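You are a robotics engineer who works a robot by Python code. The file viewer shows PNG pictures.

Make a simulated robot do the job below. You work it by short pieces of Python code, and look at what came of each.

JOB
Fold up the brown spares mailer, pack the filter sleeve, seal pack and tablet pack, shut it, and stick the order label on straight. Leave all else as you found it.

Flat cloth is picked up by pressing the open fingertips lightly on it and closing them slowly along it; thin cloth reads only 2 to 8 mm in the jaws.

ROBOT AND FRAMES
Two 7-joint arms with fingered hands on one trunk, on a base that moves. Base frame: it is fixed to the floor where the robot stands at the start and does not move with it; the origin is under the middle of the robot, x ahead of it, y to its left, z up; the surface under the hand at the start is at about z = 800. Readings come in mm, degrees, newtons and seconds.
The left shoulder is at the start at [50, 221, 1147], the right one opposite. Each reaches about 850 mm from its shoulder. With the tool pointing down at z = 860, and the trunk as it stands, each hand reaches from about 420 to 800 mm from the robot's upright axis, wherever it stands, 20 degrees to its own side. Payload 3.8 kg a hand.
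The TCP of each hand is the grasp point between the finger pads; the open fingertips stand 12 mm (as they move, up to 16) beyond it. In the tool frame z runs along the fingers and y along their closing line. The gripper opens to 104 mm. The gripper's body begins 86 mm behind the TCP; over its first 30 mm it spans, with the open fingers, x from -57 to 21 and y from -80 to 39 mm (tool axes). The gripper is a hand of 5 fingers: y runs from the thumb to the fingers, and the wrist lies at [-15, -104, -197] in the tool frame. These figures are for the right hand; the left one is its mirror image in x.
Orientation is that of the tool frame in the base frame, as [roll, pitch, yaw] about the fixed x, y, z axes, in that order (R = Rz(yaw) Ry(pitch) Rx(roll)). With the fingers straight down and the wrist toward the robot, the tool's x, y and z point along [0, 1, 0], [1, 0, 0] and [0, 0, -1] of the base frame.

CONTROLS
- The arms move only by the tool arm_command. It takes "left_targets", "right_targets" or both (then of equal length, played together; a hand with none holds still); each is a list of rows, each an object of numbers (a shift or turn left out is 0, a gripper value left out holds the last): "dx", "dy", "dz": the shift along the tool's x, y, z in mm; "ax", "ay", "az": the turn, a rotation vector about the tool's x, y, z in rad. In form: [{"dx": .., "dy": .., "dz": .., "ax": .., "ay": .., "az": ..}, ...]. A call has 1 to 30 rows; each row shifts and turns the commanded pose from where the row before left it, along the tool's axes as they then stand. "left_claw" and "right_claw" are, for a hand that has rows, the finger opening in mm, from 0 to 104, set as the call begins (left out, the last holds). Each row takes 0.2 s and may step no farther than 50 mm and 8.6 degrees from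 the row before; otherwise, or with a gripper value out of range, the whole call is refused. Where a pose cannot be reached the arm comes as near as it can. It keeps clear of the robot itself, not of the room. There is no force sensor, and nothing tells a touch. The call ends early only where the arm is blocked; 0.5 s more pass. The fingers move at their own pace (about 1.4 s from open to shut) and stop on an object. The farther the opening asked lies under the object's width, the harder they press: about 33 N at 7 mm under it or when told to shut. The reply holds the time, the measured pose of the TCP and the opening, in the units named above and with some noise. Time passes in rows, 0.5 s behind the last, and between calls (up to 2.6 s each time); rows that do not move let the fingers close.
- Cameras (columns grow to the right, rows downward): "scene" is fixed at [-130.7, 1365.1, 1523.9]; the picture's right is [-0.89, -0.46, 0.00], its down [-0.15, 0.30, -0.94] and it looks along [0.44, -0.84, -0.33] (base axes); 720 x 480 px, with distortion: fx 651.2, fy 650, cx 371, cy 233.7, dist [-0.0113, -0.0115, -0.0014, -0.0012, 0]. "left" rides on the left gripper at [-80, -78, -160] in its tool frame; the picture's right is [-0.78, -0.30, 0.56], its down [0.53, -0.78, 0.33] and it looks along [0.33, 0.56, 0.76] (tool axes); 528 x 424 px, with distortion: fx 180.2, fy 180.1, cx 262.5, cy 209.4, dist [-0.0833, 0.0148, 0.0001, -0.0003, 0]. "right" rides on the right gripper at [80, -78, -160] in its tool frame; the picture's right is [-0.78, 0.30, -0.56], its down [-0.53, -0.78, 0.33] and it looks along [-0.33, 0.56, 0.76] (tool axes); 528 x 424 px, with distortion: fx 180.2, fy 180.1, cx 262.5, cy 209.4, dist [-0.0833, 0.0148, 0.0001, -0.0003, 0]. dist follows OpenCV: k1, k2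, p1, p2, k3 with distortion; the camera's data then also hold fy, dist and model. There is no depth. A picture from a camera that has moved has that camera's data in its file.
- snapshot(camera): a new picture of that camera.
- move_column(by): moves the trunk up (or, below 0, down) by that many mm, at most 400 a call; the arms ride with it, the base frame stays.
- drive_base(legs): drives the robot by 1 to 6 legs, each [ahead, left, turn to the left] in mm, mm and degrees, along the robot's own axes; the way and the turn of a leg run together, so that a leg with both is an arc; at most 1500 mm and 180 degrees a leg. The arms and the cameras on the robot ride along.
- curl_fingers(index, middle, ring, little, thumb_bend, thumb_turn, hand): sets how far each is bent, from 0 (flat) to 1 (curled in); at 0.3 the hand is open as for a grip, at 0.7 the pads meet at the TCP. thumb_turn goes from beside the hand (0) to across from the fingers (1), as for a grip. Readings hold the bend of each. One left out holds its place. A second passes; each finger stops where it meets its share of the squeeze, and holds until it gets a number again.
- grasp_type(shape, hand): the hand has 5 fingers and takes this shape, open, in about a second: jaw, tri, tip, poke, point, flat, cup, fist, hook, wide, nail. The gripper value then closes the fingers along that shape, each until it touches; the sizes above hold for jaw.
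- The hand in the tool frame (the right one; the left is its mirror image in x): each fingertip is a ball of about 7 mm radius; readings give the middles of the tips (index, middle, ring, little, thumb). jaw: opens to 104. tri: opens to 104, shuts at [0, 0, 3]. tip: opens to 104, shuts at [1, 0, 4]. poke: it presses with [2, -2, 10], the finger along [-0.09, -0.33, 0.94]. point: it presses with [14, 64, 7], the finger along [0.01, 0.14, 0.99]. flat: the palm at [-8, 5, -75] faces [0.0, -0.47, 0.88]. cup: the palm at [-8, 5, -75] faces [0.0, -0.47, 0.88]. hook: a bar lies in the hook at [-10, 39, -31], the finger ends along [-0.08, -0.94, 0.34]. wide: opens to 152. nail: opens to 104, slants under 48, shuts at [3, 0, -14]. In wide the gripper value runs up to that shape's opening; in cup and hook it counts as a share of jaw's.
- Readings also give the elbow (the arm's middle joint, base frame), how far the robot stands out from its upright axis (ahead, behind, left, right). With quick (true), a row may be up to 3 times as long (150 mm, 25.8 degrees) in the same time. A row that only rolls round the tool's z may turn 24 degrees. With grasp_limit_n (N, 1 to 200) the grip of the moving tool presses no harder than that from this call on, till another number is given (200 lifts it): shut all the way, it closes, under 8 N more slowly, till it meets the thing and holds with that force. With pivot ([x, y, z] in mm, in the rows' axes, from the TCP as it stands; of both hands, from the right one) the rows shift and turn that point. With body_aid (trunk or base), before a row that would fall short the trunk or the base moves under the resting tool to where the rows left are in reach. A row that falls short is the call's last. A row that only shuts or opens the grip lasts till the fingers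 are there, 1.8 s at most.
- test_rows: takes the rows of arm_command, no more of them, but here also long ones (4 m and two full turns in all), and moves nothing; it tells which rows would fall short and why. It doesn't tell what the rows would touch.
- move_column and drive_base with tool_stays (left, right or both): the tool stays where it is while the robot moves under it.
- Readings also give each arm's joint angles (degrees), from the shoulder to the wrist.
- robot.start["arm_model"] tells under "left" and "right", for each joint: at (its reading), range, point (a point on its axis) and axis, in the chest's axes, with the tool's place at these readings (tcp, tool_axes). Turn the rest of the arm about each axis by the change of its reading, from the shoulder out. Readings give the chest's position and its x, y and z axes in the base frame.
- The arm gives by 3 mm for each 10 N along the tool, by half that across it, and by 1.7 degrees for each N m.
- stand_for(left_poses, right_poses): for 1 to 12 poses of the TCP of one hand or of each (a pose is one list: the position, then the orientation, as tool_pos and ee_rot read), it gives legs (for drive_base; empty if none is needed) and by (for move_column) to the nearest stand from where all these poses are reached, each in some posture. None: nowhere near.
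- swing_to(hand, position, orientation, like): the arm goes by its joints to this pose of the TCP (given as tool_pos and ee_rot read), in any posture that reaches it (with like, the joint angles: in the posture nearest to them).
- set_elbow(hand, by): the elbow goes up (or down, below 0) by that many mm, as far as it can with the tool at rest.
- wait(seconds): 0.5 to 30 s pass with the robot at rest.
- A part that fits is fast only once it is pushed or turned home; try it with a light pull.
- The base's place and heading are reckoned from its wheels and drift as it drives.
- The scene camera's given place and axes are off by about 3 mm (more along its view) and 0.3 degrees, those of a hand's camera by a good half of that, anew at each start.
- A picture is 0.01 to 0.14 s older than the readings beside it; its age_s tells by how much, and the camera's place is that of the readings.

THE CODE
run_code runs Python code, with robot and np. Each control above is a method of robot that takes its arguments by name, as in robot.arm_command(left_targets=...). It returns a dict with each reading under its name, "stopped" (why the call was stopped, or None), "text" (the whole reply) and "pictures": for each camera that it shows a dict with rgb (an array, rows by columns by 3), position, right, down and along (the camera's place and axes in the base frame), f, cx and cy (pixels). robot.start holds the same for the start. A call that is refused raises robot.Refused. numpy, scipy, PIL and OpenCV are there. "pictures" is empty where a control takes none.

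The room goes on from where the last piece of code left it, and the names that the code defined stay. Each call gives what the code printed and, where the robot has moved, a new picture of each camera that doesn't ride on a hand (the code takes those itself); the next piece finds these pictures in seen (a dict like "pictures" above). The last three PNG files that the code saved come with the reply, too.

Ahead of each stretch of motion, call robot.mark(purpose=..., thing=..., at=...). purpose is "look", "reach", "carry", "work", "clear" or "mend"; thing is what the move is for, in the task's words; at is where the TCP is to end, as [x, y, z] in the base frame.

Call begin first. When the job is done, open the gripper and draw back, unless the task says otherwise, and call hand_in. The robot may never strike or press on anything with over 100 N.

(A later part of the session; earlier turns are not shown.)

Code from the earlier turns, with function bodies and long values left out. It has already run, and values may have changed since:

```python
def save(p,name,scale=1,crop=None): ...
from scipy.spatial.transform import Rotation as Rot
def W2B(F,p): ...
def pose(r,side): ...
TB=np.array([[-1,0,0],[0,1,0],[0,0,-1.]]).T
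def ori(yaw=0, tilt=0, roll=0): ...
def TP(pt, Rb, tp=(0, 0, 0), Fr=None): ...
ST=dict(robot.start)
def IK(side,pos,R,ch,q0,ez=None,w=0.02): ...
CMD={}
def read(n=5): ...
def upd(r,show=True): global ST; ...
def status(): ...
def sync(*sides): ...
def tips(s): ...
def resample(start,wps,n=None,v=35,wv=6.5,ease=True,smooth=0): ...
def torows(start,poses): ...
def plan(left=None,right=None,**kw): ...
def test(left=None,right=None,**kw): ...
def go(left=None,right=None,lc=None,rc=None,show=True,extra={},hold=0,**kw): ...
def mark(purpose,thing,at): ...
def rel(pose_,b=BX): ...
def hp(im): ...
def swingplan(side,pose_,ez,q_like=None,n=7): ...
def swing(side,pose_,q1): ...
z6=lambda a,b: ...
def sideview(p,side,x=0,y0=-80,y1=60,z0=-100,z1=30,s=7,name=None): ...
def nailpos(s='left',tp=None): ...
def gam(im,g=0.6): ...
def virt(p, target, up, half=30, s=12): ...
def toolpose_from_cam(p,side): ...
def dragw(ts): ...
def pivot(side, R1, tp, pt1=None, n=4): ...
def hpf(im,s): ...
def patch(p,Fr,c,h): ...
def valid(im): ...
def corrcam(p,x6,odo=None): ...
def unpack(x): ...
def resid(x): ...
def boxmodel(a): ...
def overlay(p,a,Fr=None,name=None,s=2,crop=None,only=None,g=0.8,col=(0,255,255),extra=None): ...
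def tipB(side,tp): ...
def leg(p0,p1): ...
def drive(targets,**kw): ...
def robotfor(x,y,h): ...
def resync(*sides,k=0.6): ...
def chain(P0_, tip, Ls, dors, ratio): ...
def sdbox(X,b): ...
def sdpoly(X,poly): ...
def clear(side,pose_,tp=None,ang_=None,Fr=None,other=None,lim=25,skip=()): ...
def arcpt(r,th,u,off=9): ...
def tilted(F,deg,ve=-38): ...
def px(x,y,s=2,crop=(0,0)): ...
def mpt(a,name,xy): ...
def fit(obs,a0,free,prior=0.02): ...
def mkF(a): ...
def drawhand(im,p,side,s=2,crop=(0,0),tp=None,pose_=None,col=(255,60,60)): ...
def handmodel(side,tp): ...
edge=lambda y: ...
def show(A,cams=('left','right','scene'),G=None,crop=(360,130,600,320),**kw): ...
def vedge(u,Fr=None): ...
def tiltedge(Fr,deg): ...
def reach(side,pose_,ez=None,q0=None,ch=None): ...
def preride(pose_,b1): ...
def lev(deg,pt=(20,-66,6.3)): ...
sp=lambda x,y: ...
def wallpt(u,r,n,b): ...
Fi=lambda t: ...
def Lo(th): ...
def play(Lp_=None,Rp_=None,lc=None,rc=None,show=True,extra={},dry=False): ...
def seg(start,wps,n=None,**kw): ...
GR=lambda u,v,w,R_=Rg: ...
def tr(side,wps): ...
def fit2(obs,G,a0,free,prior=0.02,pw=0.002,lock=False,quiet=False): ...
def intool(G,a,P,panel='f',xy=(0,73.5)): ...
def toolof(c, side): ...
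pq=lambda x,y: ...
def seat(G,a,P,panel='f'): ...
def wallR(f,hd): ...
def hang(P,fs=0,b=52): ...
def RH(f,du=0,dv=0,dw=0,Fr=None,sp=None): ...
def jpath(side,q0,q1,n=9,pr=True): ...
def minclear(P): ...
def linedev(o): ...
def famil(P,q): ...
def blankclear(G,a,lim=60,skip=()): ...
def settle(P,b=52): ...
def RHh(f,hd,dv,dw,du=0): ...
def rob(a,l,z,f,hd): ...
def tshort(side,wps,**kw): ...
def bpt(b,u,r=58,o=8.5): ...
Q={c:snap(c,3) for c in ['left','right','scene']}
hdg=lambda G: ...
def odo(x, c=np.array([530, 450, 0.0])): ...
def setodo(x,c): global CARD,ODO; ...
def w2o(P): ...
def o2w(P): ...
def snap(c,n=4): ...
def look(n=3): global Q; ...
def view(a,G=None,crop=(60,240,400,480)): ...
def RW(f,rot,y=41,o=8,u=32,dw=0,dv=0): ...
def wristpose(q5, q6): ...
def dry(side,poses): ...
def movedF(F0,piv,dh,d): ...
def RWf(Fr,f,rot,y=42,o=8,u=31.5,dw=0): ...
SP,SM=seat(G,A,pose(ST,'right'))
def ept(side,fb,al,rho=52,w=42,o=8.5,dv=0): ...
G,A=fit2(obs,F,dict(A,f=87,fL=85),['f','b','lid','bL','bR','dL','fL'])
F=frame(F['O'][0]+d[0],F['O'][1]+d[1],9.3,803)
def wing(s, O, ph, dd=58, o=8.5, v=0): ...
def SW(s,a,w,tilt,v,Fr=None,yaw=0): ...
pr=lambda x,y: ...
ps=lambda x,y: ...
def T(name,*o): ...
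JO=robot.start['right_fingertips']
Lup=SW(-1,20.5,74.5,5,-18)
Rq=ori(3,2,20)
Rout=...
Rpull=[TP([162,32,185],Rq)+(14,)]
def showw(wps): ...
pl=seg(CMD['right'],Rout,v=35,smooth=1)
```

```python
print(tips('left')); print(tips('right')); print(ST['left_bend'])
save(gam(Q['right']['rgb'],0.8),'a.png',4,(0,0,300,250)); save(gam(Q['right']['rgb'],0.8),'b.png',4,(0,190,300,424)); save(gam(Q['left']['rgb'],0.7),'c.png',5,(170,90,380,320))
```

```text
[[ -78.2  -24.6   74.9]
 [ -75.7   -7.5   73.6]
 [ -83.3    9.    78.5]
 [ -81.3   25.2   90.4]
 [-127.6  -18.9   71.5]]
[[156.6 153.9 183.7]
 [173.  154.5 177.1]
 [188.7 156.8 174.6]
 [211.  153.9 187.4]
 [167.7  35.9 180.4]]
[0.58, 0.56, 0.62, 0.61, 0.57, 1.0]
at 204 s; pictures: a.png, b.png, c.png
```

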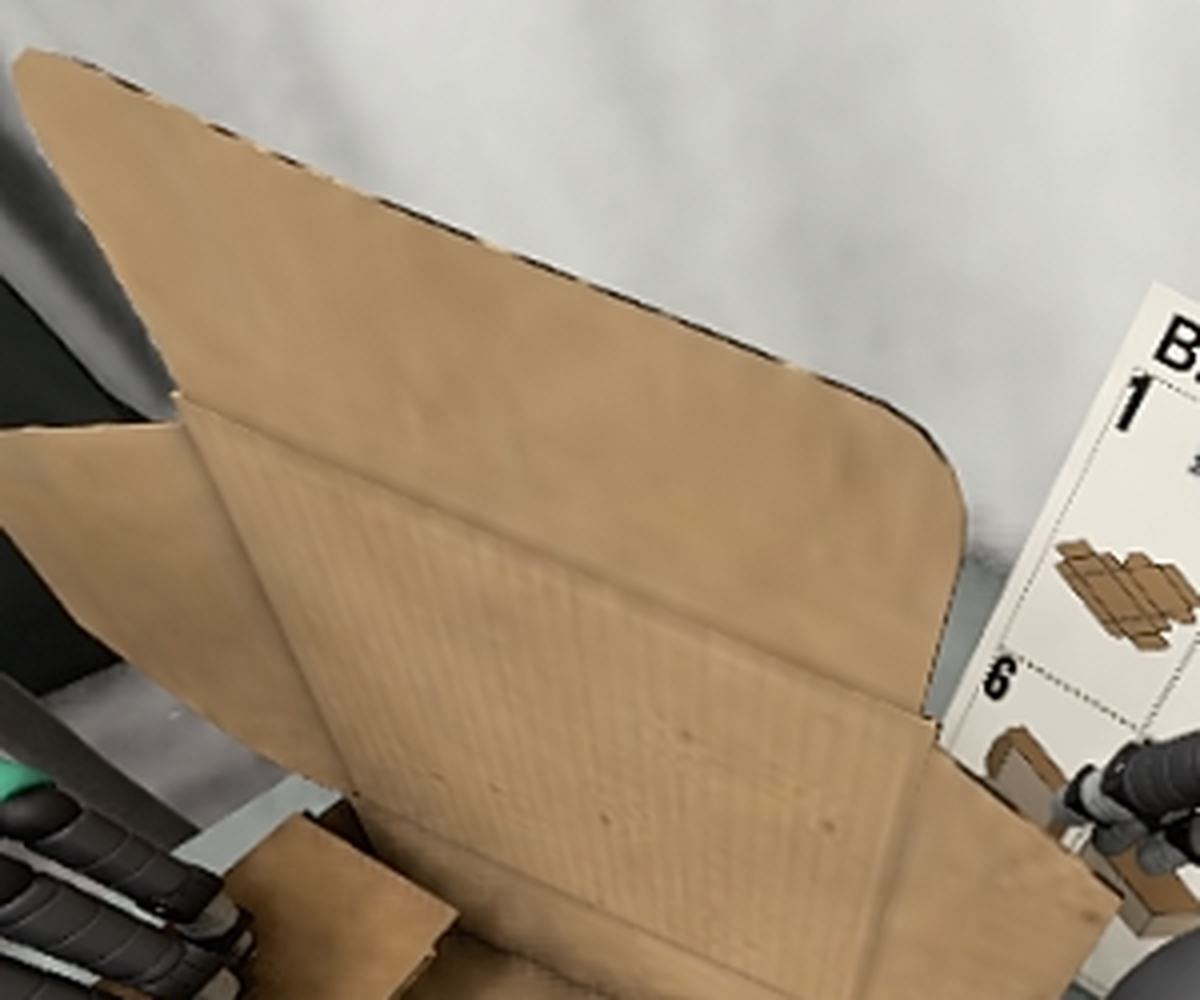

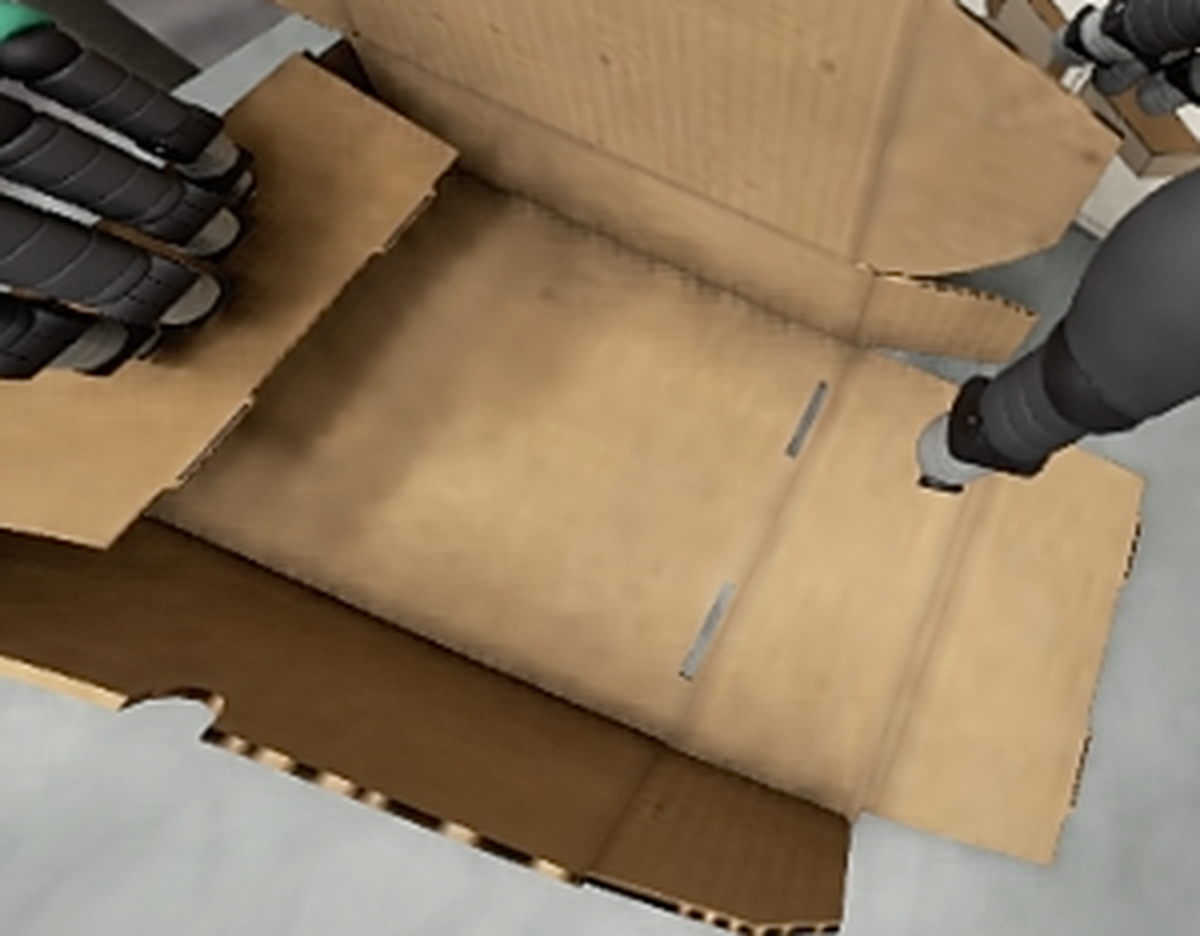

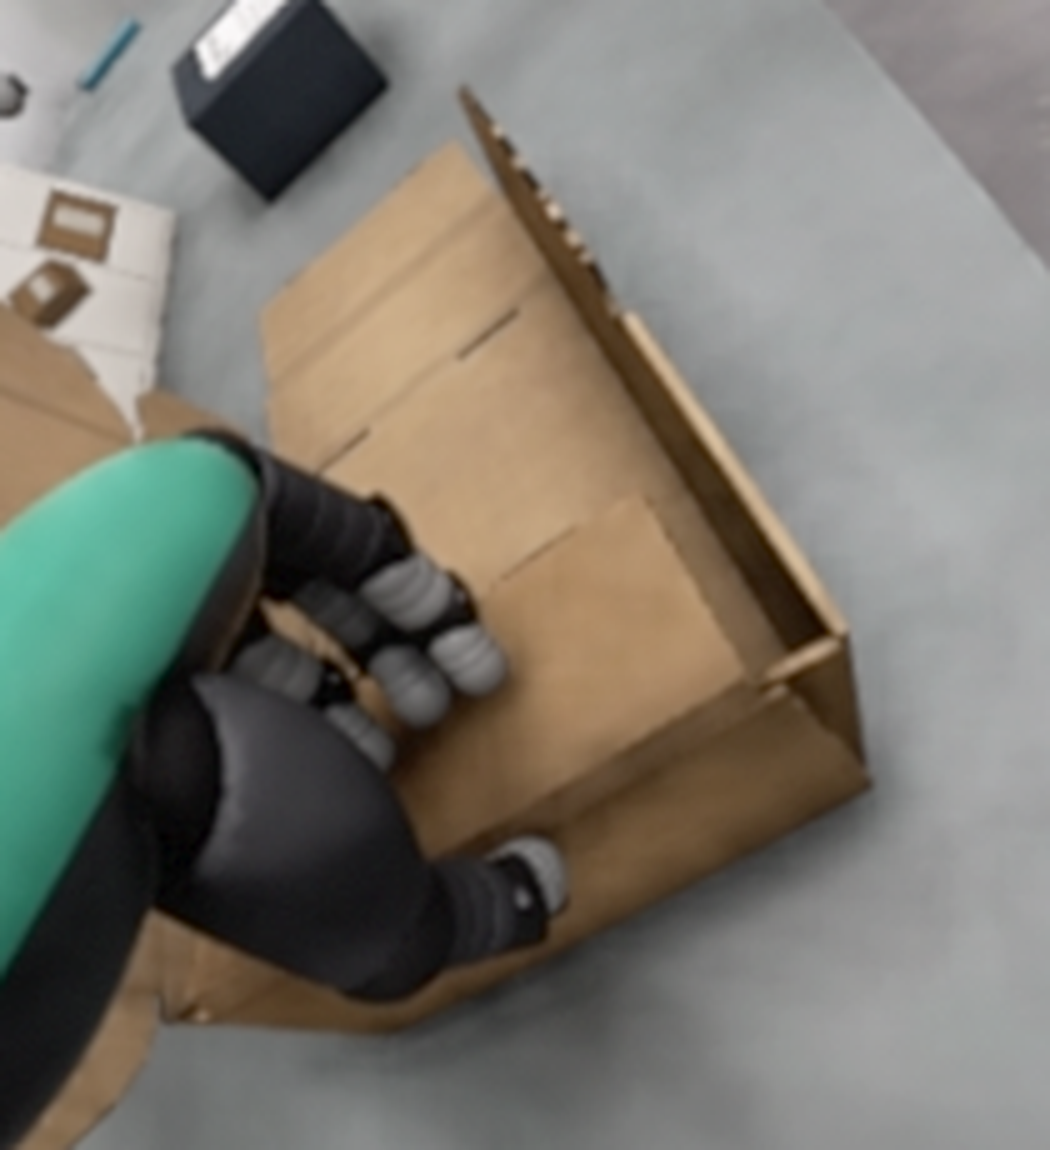

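```python
r_,l_,s_=Q['right'],Q['left'],Q['scene']
ca=(0,0);cb=(0,190);cc=(170,90)
obs=[(r_,px(178,396,4,ca),'lid',(-111,152)),(r_,px(936,722,4,ca),'lid',(111,152)),(r_,px(1118,905,4,ca),'dR',(126,63)),
(r_,px(1057,243,4,cb),'dR',(66,63)),(r_,px(862,266,4,cb),'lid',(111,0)),(r_,px(357,37,4,cb),'lid',(-111,0)),
(r_,px(823,383,4,cb),'base',(116.5,57)),(r_,px(792,456,4,cb),'base',(116.5,25)),(r_,px(729,585,4,cb),'base',(116.5,-25)),(r_,px(687,678,4,cb),'base',(116.5,-57)),
(r_,px(1144,479,4,cb),'iR',(73,71)),(r_,px(1052,864,4,cb),'iR',(-73,71)),
(r_,px(458,153,4,cb),'iL',(73,71)),(r_,px(107,547,4,cb),'iL',(-73,71)),(r_,px(302,54,4,cb),'rL',(76,0)),
(r_,px(122,706,4,cb),'f',(-11,73.5)),(r_,px(204,738,4,cb),'f',(11,73.5)),(r_,px(582,880,4,cb),'f',(120,73.5)),
(l_,px(843,634,5,cc),'f',(-120,73.5)),(l_,px(868,782,5,cc),'base',(-121.5,-78.5)),(l_,px(645,496,5,cc),'iL',(-73,71)),(l_,px(517,313,5,cc),'base',(116.5,-57)),(l_,px(459,359,5,cc),'base',(116.5,-25)),(l_,px(458,141,5,cc),'iR',(-73,71)),(l_,px(260,315,5,cc),'iR',(73,71)),(l_,px(788,688,5,cc),'sL',(-78.5,73.5))]
try:
    G,a=fit2(obs,F,A,['b','lid','dR','f','sL','rL'],lock=True)
except Exception as e: print(e)
```

```text
O [559.  452.4 803. ] rot [ 0.1 -0.2  0.9] {'b': 77.9, 'lid': -0.7, 'dR': 2.4, 'f': 77.9, 'sL': 85.4, 'rL': 112.0} res [ 0.5  1.1 -0.7  1.3  0.5 -1.8 -1.8  1.1 -2.3 -0.7  1.   0.6  0.1  0.8 -0.7  0.3  0.2 -0.7  0.1 -1.6 -0.2 -0.6 -0.8 -0.5  0.2  0.2  0.4 -0.3 -3.5 -0.  -0.4
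 -0.5 -0.6 -1.3 -0.2  0.3 -0.2 -3.2 -0.4 -2.4  0.4 -1.8  0.1 -1.2 -0.2 -0.9 -0.4 -1.3 -0.  -1.1 -0.7  0.7]
at 204 s; pictures: none, as the robot has not moved
```

```python
GR,aR=fit2([o for o in obs if o[0] is r_],F,A,['b','lid','dR','f','sL','rL'],lock=False)
GL,aL=fit2([o for o in obs if o[0] is l_],F,A,['f','sL','rL'],lock=True)
print(W2B(F,GR['O']),W2B(F,GL['O']))
print(W2B(GR,pose(ST,'right')[0]+np.array(ST['right_fingertips'])@pose(ST,'right')[1].T))
print(clear('right',pose(ST,'right'),None,aR,GR,lim=40))
for v in (60,45,35,25):
    for b in (90,):
        print(v,clear('right',TP([160,v,185],Rq,Fr=GR),None,{**aR,'b':b},GR,lim=25))
print(clear('left',pose(ST,'left'),None,{**A,'b':90},F,lim=25))
```

```text
O [559.2 451.7 804.1] rot [ 0.1 -0.4  0.8] {'b': 78.1, 'lid': -1.0, 'dR': 3.1, 'f': 78.1, 'sL': 86.2, 'rL': 109.5} res [ 0.1  0.1 -0.   0.8  1.3 -1.5 -1.2  1.6 -1.9 -0.7  0.9  0.4  0.5  0.8 -0.3  0.4  0.6 -0.5  0.5 -1.3  0.5 -0.4 -0.2 -0.   0.6 -0.1  0.   0.6 -3.   0.  -0.3
 -0.3 -0.5 -1.1  0.2  0.8]
O [558.9 455.9 803. ] rot [ 0.1 -0.   1.1] {'f': 78.7, 'sL': 87.9, 'rL': 111.2} res [-0.  -0.   0.8 -0.2  0.8 -0.6  0.1 -0.1 -0.2  0.2 -0.6 -0.5 -0.2 -0.  -1.2  0.6]
[ 8.3 -0.2  1.1] [ 4.1  0.2 -0. ]
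[[150.4 153.2 181.6]
 [166.7 153.5 175. ]
 [182.5 155.6 172.6]
 [204.8 152.5 185.3]
 [159.8  35.  179.2]]
dR:index 18,ring 21,middle 25
60 dR:index 25
45 dR:index 11,ring 15,middle 17
35 dR:index 2,middle 8,ring 9
25 dR:index -6,middle -2,ring 4
fL:thumb -3 | bL:thumb 25 | dL:flange 21,palm 21 | sL:thumb -2 | rL:thumb -2,ring 25 | iL:middle 1,index 1,ring 3
at 204 s; pictures: none, as the robot has not moved
```

```python
sync('right')
for u in (160,150,145):
    print(u,clear('right',TP([u,70,185],Rq,Fr=GR),None,aR,GR,lim=30),'||',clear('right',TP([u,26,185],Rq,Fr=GR),None,{**aR,'b':90},GR,lim=30))
wp=[TP([148,72,184],Rq,Fr=GR)+(20,),TP([148,25,186],Rq,Fr=GR)+(12,)]
print(tshort('right',wp))
```

```text
160 dR:index -4,middle 3,ring 7 || dR:index -5,middle -1,ring 5
150 lid:index 23 | dR:index -5,ring -2,middle 1 || lid:index 22 | dR:index -8,ring -4,middle -2
145 lid:index 18 | t:index 28 | dR:ring -6,index -5,middle -0 || lid:index 17 | t:index 30 | dR:index -9,ring -7,middle -3
7: every row is in reach
at 206 s; pictures: scene
```

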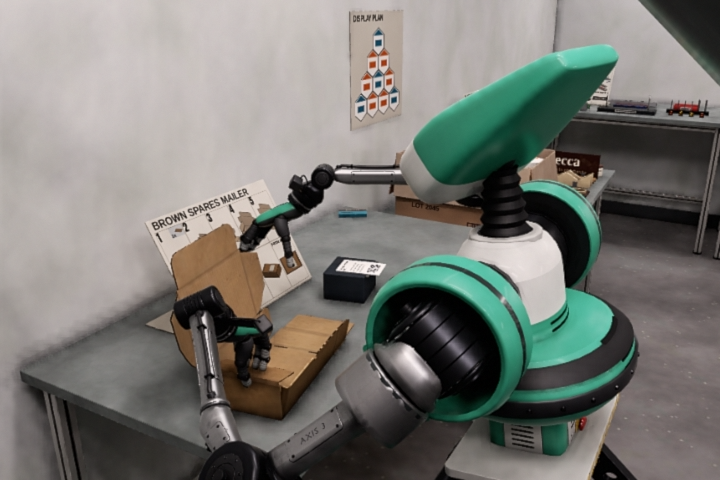

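```python
wp=[TP([147,78,184],Rq,Fr=GR)+(20,),TP([147,26,186],Rq,Fr=GR)+(12,)]
mark('work','brown spares mailer: right the back wall',wp[-1][0])
go(right=wp)
look(3); aa={**aR,'b':90,'lid':0}; view(aa,GR)
```

```text
left box [-101.7  -17.6   77.1] err [-0.7  0.4  2.6] aerr [-0.1 -0.3  0.1] w 33.3 elbow [274.4, 875.2, 963.0] q [ 49.  32. -39. 101.  77. -77. -36.]
right box [154.1  28.  186.2] err [-1.   1.4 -1. ] aerr [-0.3 -0.1 -0.1] w 96.8 elbow [239.3, 40.9, 1161.2] q [106.  64. -95. 100.  94. -48.  30.]
at 208 s; pictures: scene, a.png, b.png, c.png
```

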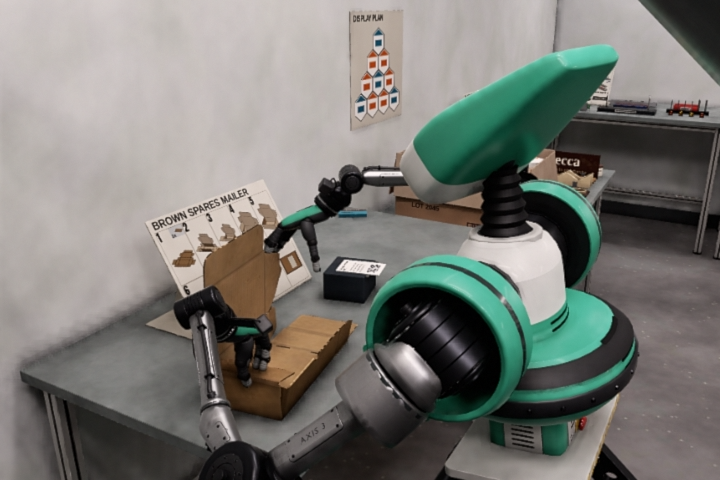

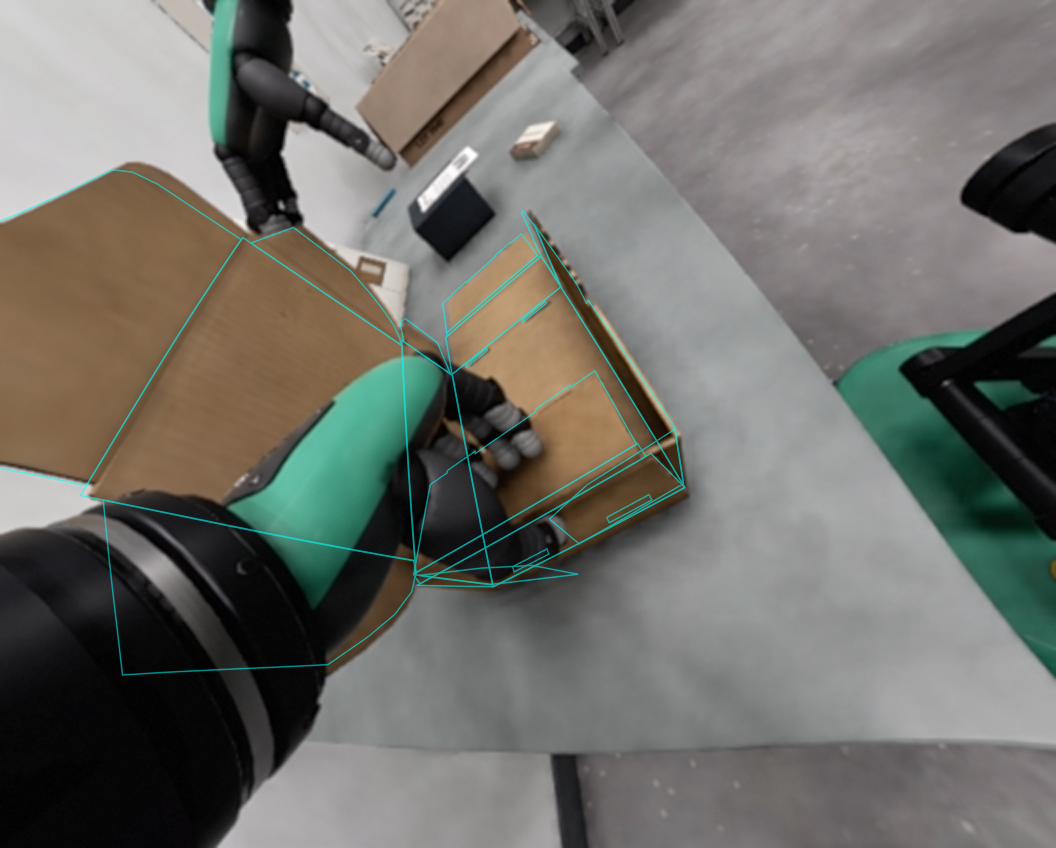

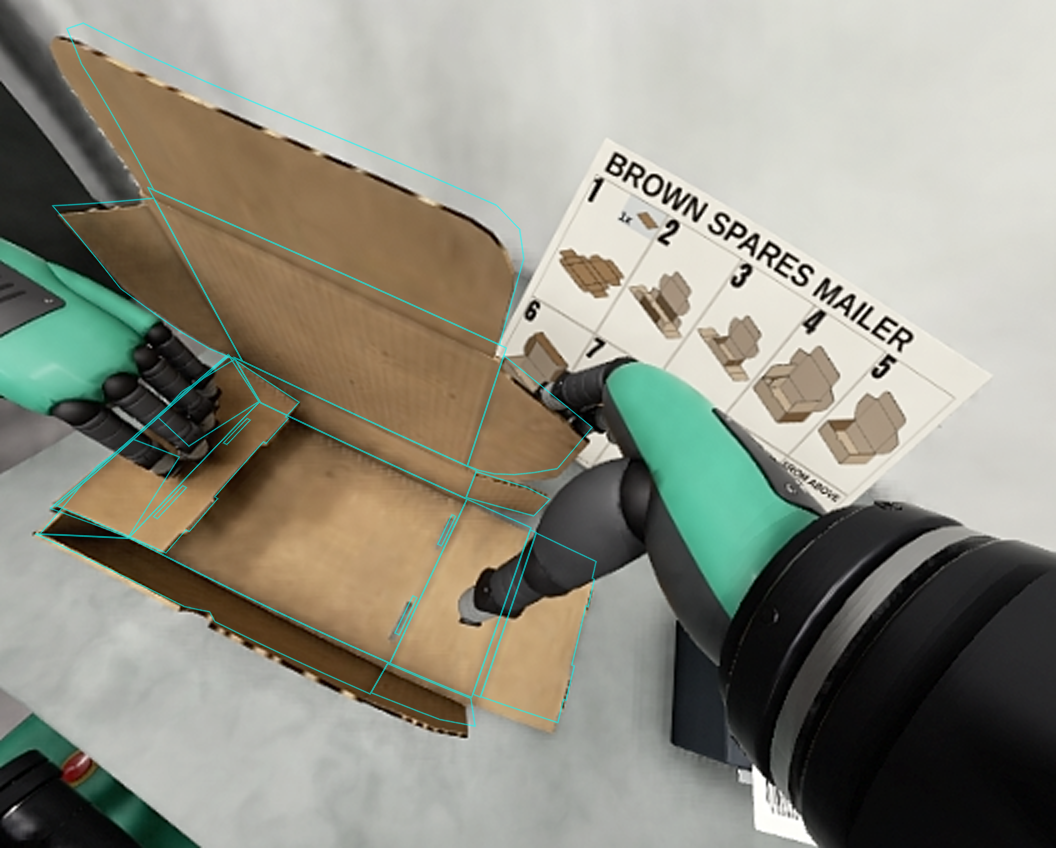

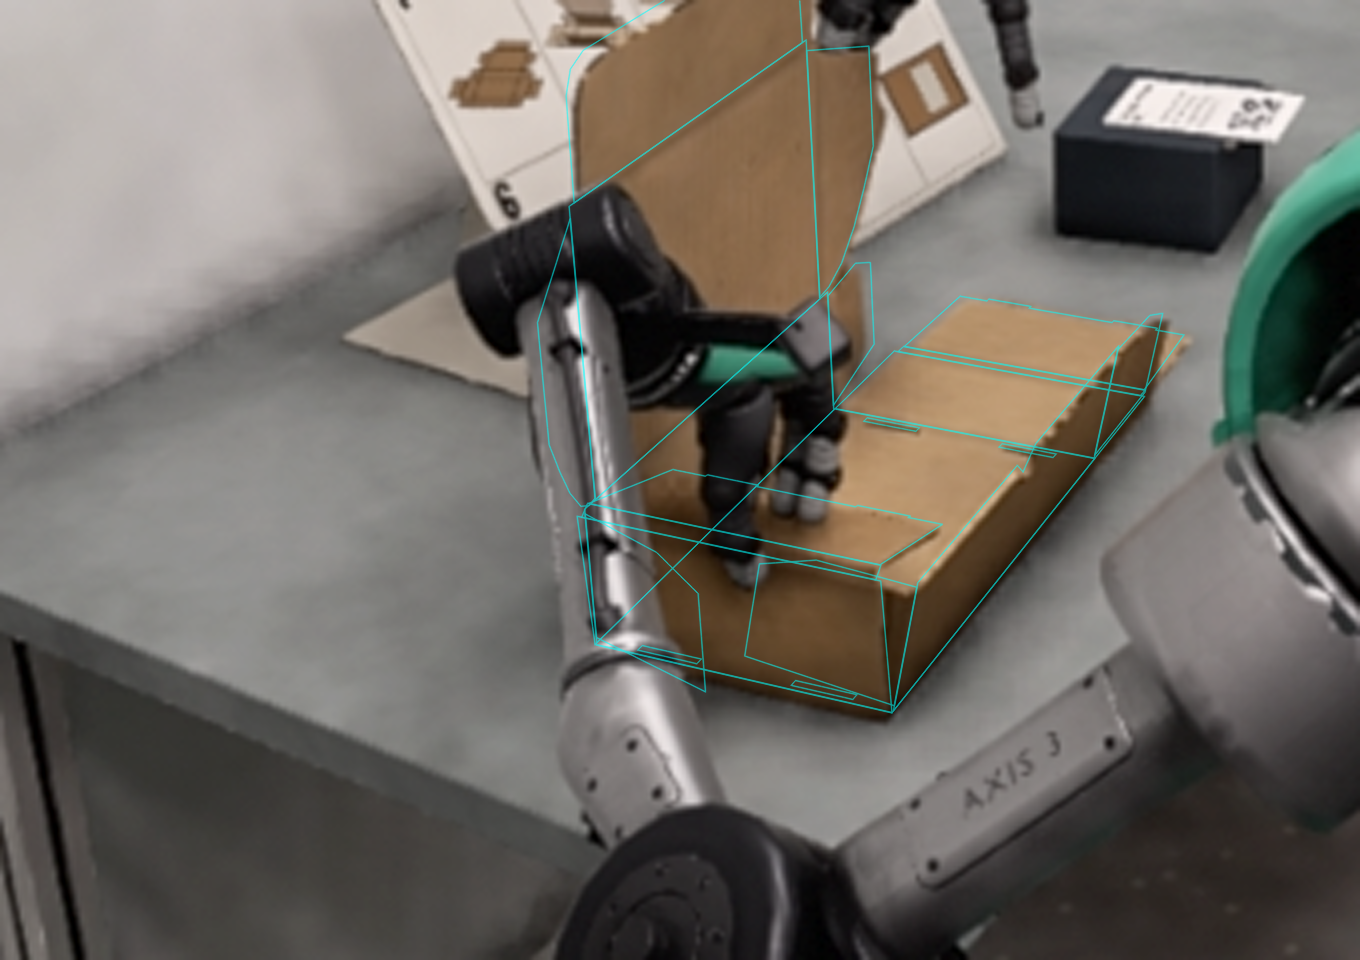

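```python
save(gam(Q['right']['rgb'],0.8),'a.png',4,(0,0,310,250)); save(gam(Q['right']['rgb'],0.7),'b.png',4,(0,160,310,390)); save(gam(Q['left']['rgb'],0.7),'c.png',5,(170,90,380,320))
```

```text
at 208 s; pictures: a.png, b.png, c.png
```

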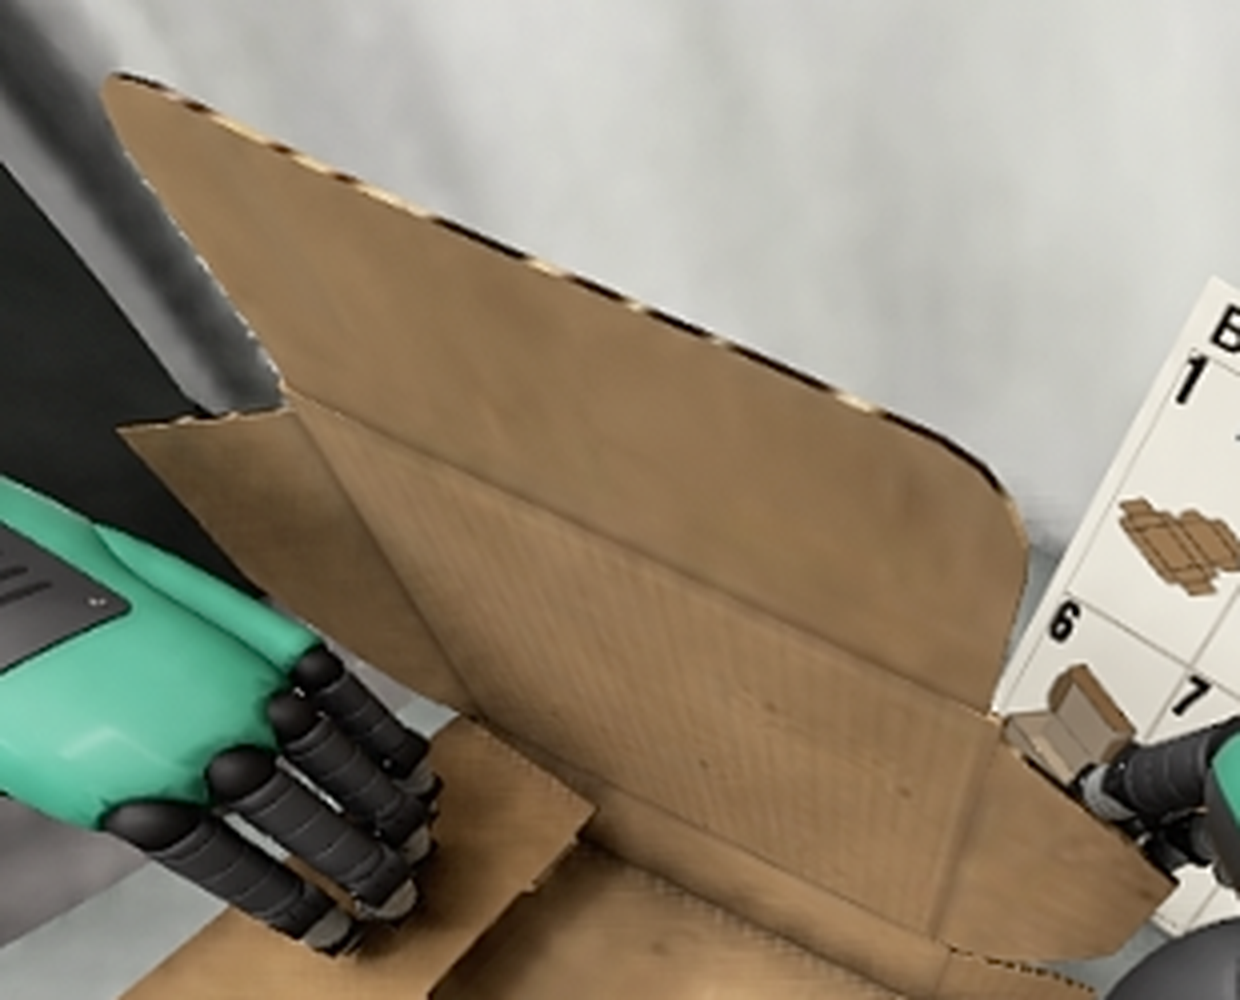

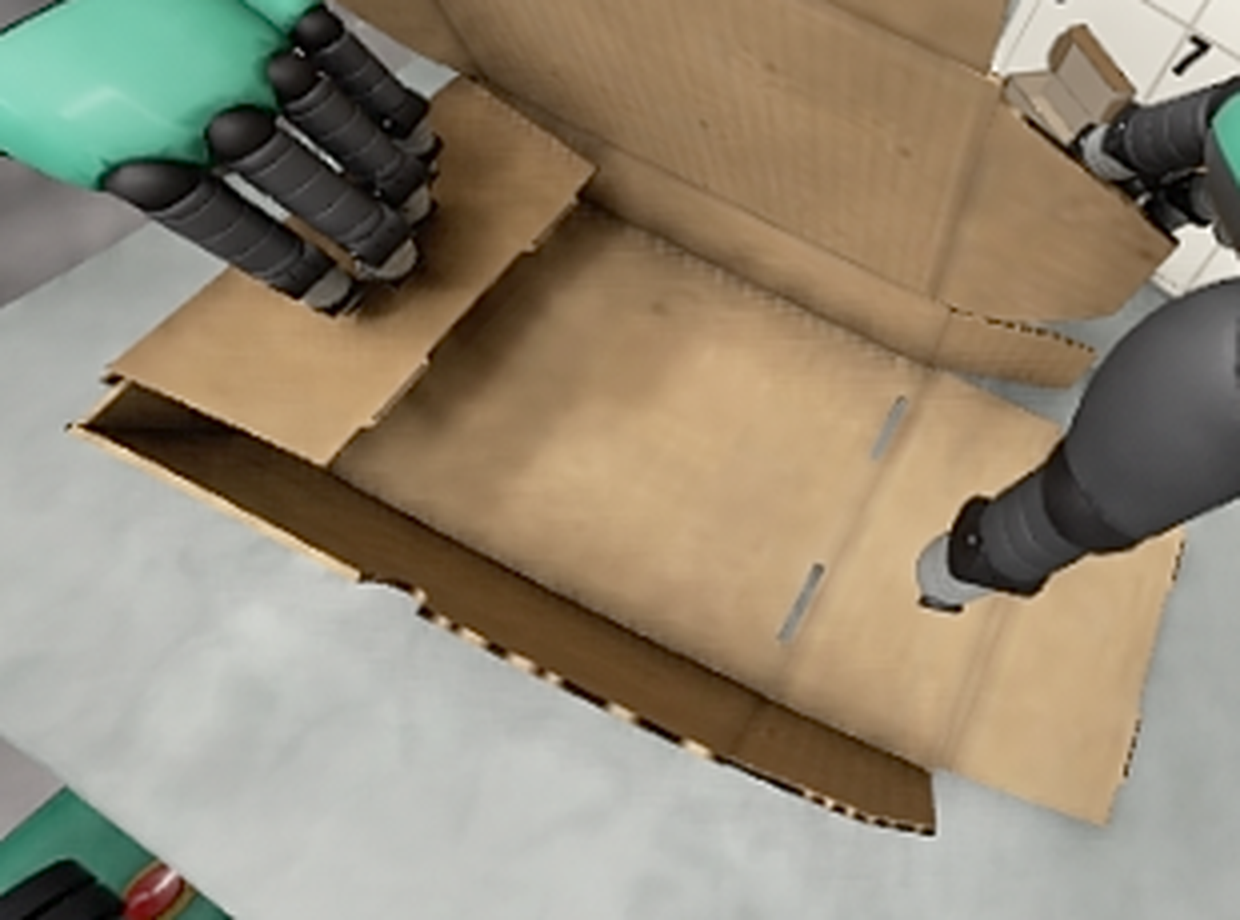

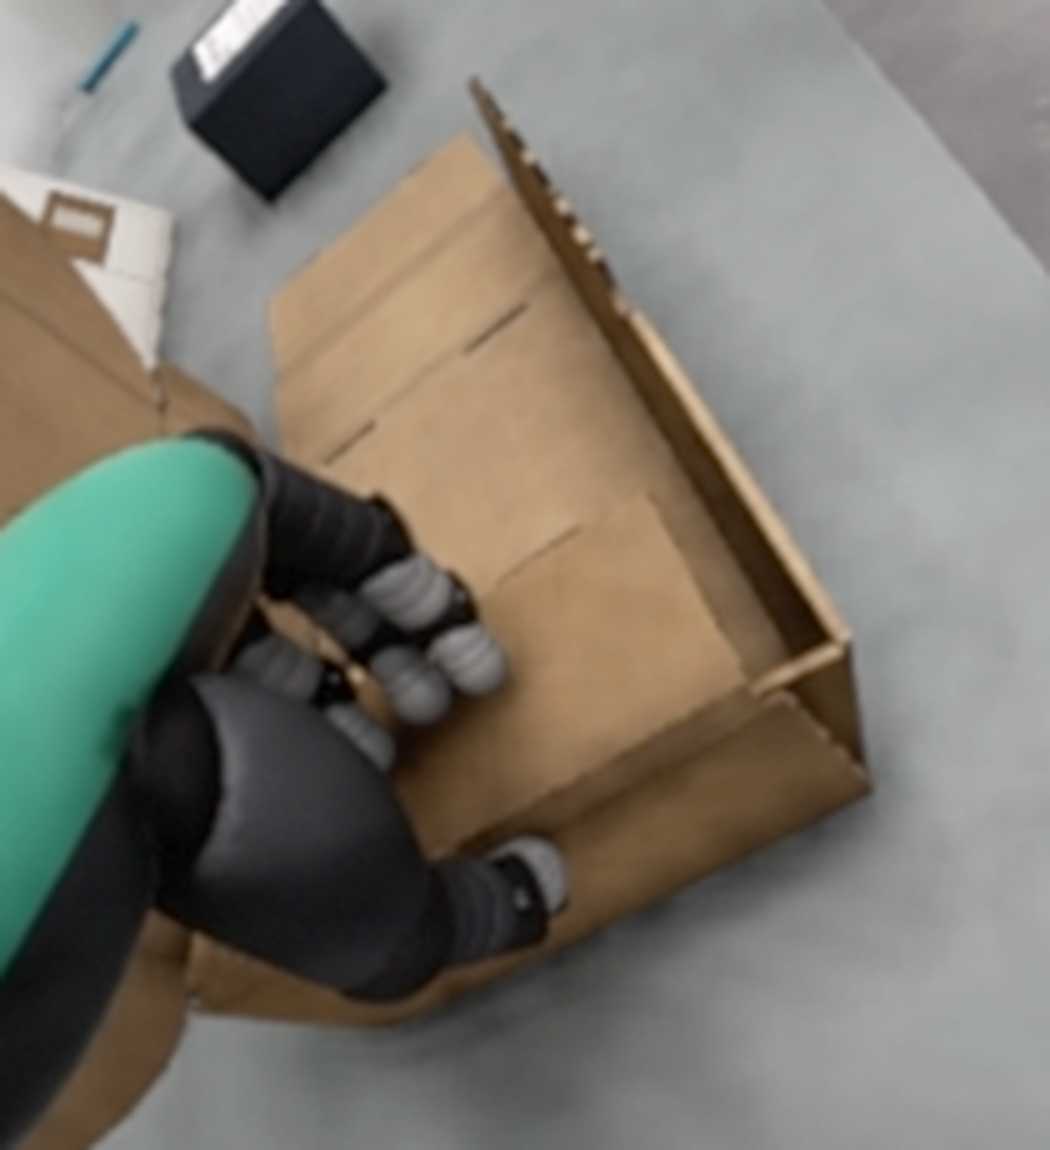

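```python
r_,l_,s_=Q['right'],Q['left'],Q['scene']
ca=(0,0);cb=(0,160);cc=(170,90)
obs=[(r_,px(283,386,4,ca),'lid',(-111,152)),(r_,px(998,718,4,ca),'lid',(111,152)),(r_,px(1174,882,4,ca),'dR',(126,63)),(r_,px(119,430,4,ca),'dL',(126,63)),
(r_,px(940,300,4,cb),'lid',(111,0)),(r_,px(480,78,4,cb),'lid',(-111,0)),(r_,px(953,310,4,cb),'b',(120,73.5)),
(r_,px(902,398,4,cb),'base',(116.5,57)),(r_,px(877,459,4,cb),'base',(116.5,25)),(r_,px(819,565,4,cb),'base',(116.5,-25)),(r_,px(783,639,4,cb),'base',(116.5,-57)),
(r_,px(1105,825,4,cb),'iR',(-73,71)),(r_,px(930,367,4,cb),'base',(121.5,78.5)),
(r_,px(597,170,4,cb),'iL',(73,71)),(r_,px(325,463,4,cb),'iL',(-73,71)),(r_,px(107,368,4,cb),'iL',(-75.5,0)),
(r_,px(360,578,4,cb),'f',(-11,73.5)),(r_,px(418,608,4,cb),'f',(11,73.5)),(r_,px(70,428,4,cb),'f',(-120,73.5))]
GR,aR=fit2(obs,GR,{**aR,'b':88},['b','lid','dR','dL','f','sL','rL'],lock=True)
print(hdg(GR))
```

```text
O [556.8 451.4 803.9] rot [-0.2  0.  -1.2] {'b': 88.8, 'lid': 3.7, 'dR': 4.1, 'dL': 14.2, 'f': 78.2, 'sL': 85.3, 'rL': 113.1} res [-0.1 -0.4  0.8  0.3  0.9  0.3 -0.7 -4.5 -1.5 -0.3  2.5  1.  -0.1 -0.6  0.8  0.5 -0.5  0.1  0.9 -0.4  0.6 -0.3  0.5  0.2  0.6  0.  -0.2 -0.1 -0.   0.7 -0.
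 -0.1 -0.6 -0.5 -0.2 -0.1 -1.  -0.9]
8.937915383604329
at 208 s; pictures: none, as the robot has not moved
```

```python
F0=F
Rp=RH(78,Fr=GR); up=(Rp[0]+GR['R']@np.array([4,-4,62.]),Rp[1])
wp=[TP([147,19,186],Rq,Fr=GR)+(7,),TP([147,19,186],Rq,Fr=GR),TP([150,58,184],Rq,Fr=GR)+(9,)]
wp2=[TP([200,58,184],Rq,Fr=GR),TP([200,0,175],Rq,Fr=GR),TP([120,-70,135],ori(5,-8,22),Fr=GR),up]
pl=seg(CMD['right'],wp[:1],ease=False); pl+= [pl[-1]]*3; pl+=seg(pl[-1],wp[2:]); pl2=seg(pl[-1],wp2,smooth=1)
for i,p in enumerate(pl2): print(i,W2B(GR,p[0]).round(),clear('right',p,JO,{**aR,'b':84,'lid':2},GR,other=(pose(ST,'left'),None),lim=22))
print(dry('right',pl+pl2))
print(reach('right',pl2[-1]))
```

```text
0 [171.  57. 184.] dR:index 13,middle 20
1 [192.  48. 182.] dR:index 10
2 [198.  23. 178.] dR:index 9
3 [187.  -6. 169.] 
4 [166. -29. 158.] 
5 [142. -50. 146.] 
6 [115. -67. 134.] 
7 [ 84. -75. 122.] 
8 [ 56. -80. 111.] 
9 [ 36. -83. 104.] 
every row is in reach
q [ 111   69 -116  129   66  -36   62] e 0/0 el [ 214.   29. 1161.]
at 208 s; pictures: scene
```

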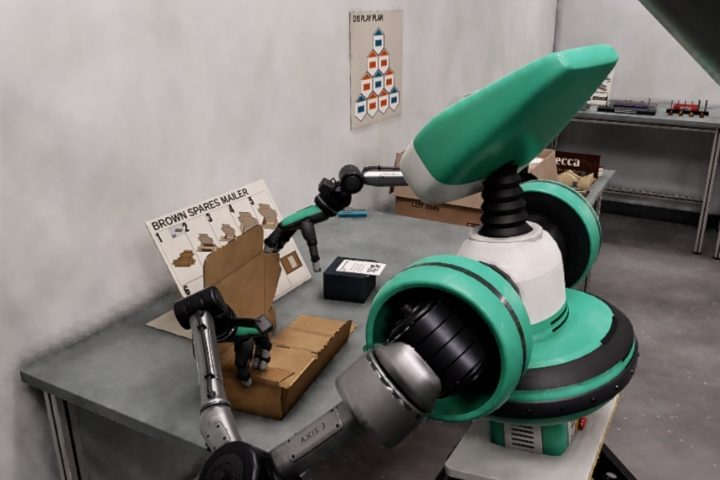

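```python
wp2=[TP([207,58,184],Rq,Fr=GR),TP([207,0,175],Rq,Fr=GR),TP([120,-70,135],ori(5,-8,22),Fr=GR),up]
pl2=seg(pl[-1],wp2,smooth=1)
play(None,pl+pl2[:4],show=False)
mark('reach','brown spares mailer: front wall',Rp[0])
play(None,pl2[4:],rc=56)
look(3); view({**aR,'b':85,'lid':2},GR)
save(gam(Q['left']['rgb'],0.7),'a.png',5,(170,90,380,320))
```

```text
left box [-101.3  -18.5   75.5] err [-0.3 -0.5  1. ] aerr [-0.1 -0.2  0.2] w 33.3 elbow [271.9, 871.6, 963.0] q [ 49.  32. -39. 101.  77. -78. -36.]
right box [ 44.4 -86.5 103.6] err [ 1.1 -0.1 -0.5] aerr [-0.1 -0.4  0.4] w 55.8 elbow [211.7, 25.6, 1140.5] q [ 100.   70. -103.  129.   67.  -40.   59.]
at 213 s; pictures: scene, b.png, c.png, a.png
```

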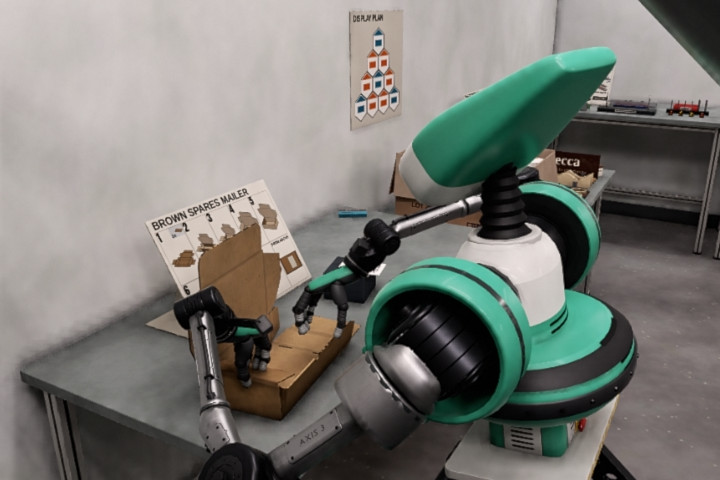

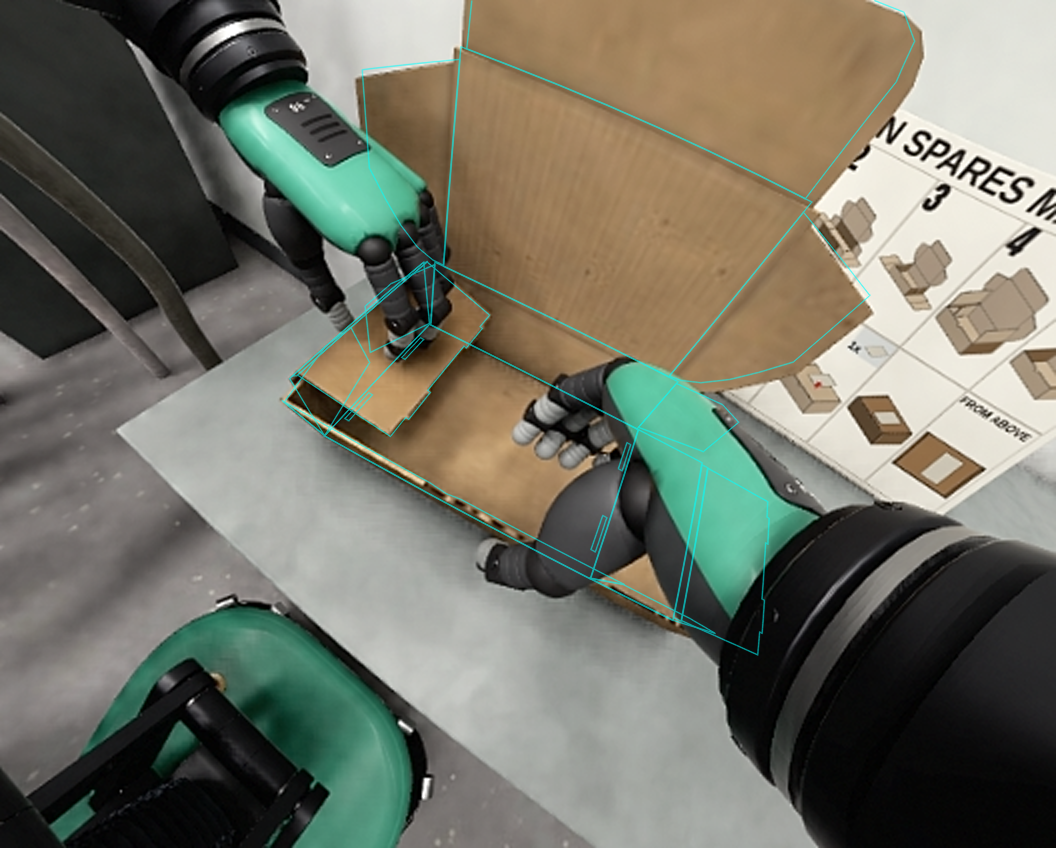

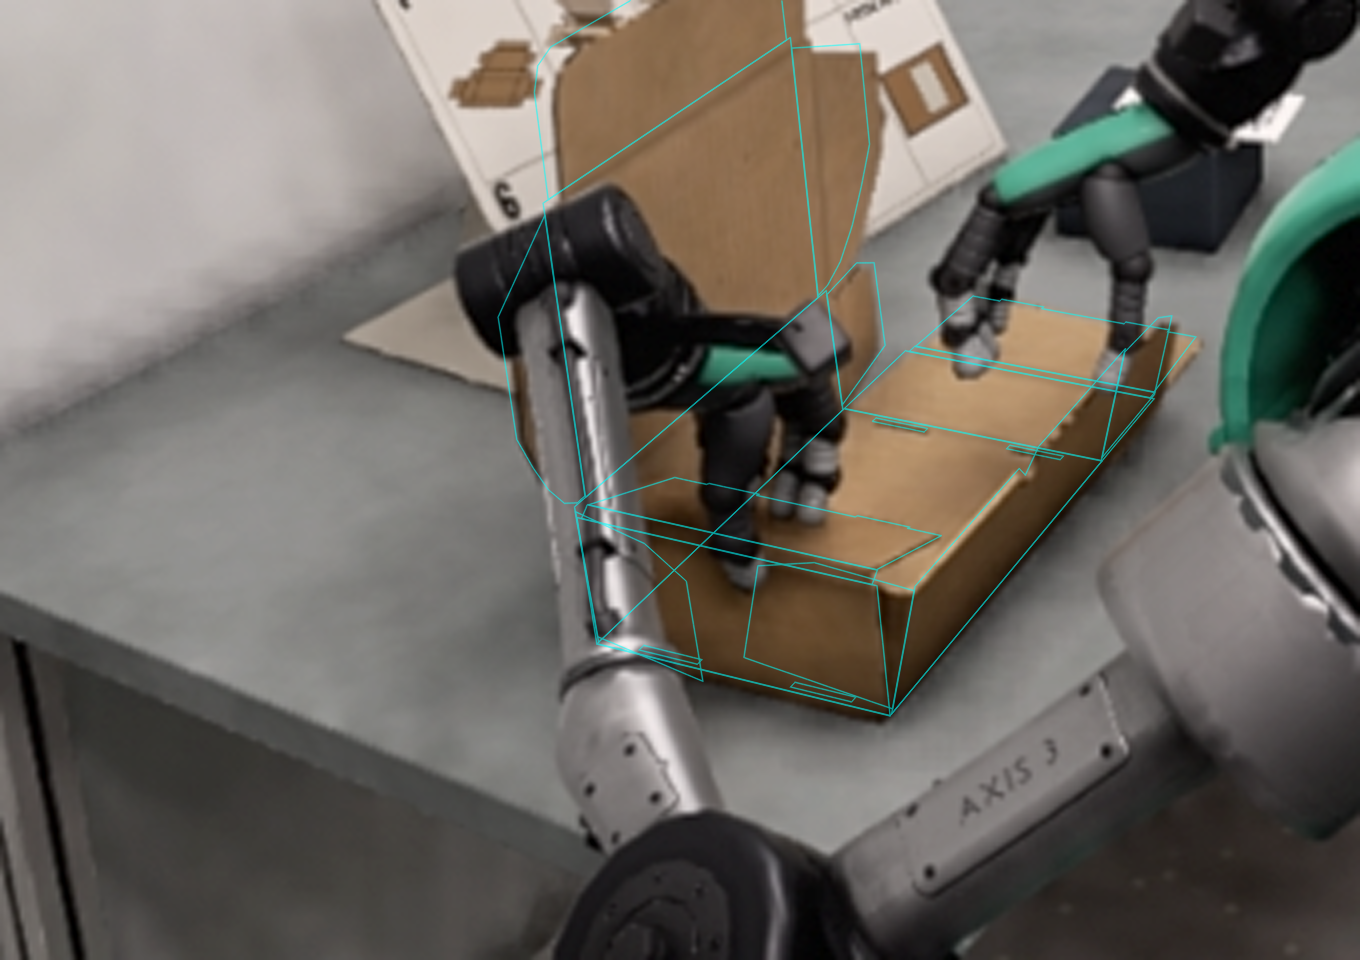

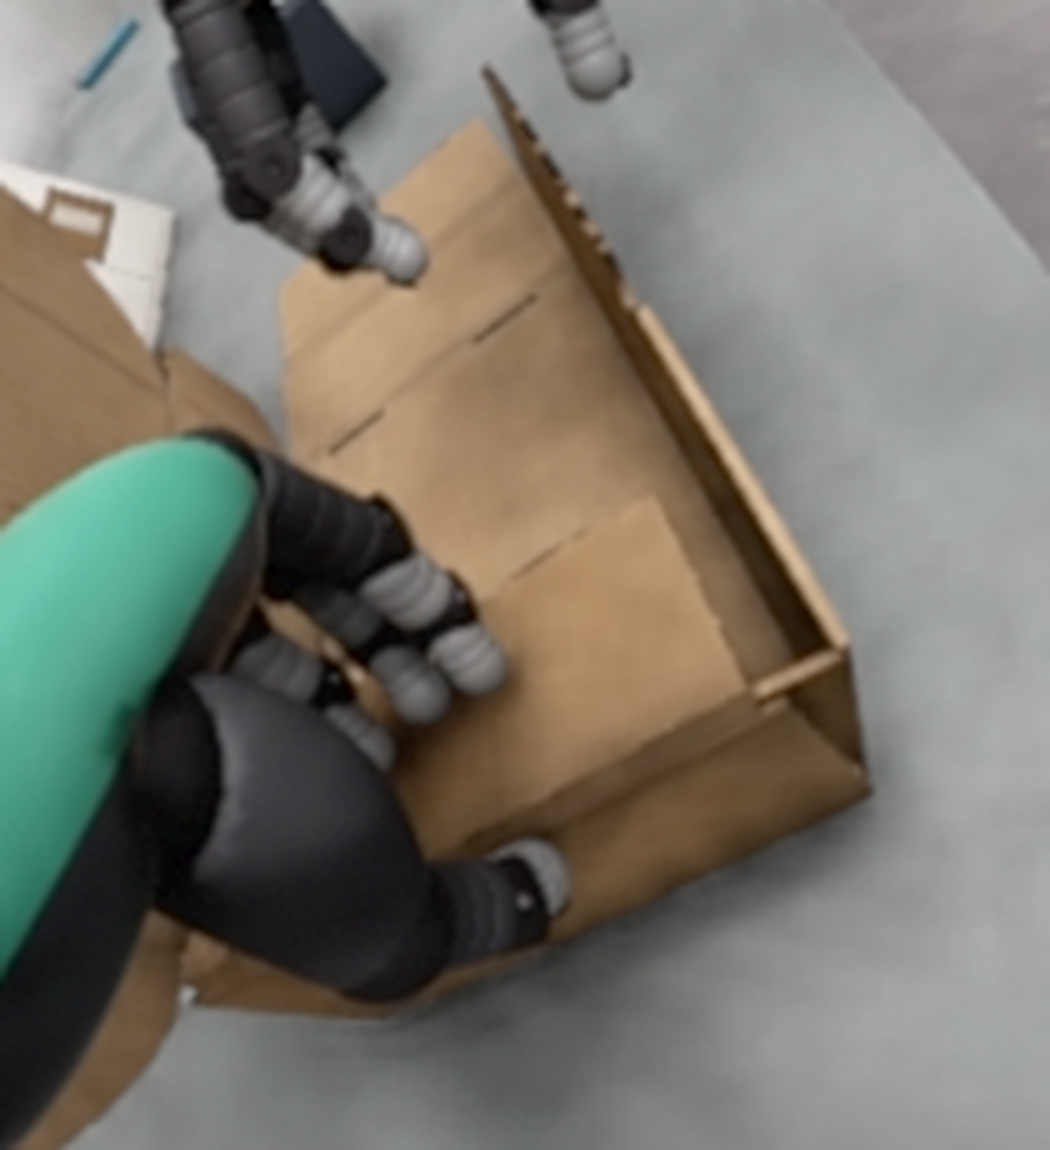

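```python
save(gam(Q['right']['rgb'],0.7),'a.png',4,(130,10,450,260))
save(gam(Q['left']['rgb'],0.7),'b.png',5,(170,90,380,320))
```

```text
at 213 s; pictures: a.png, b.png
```

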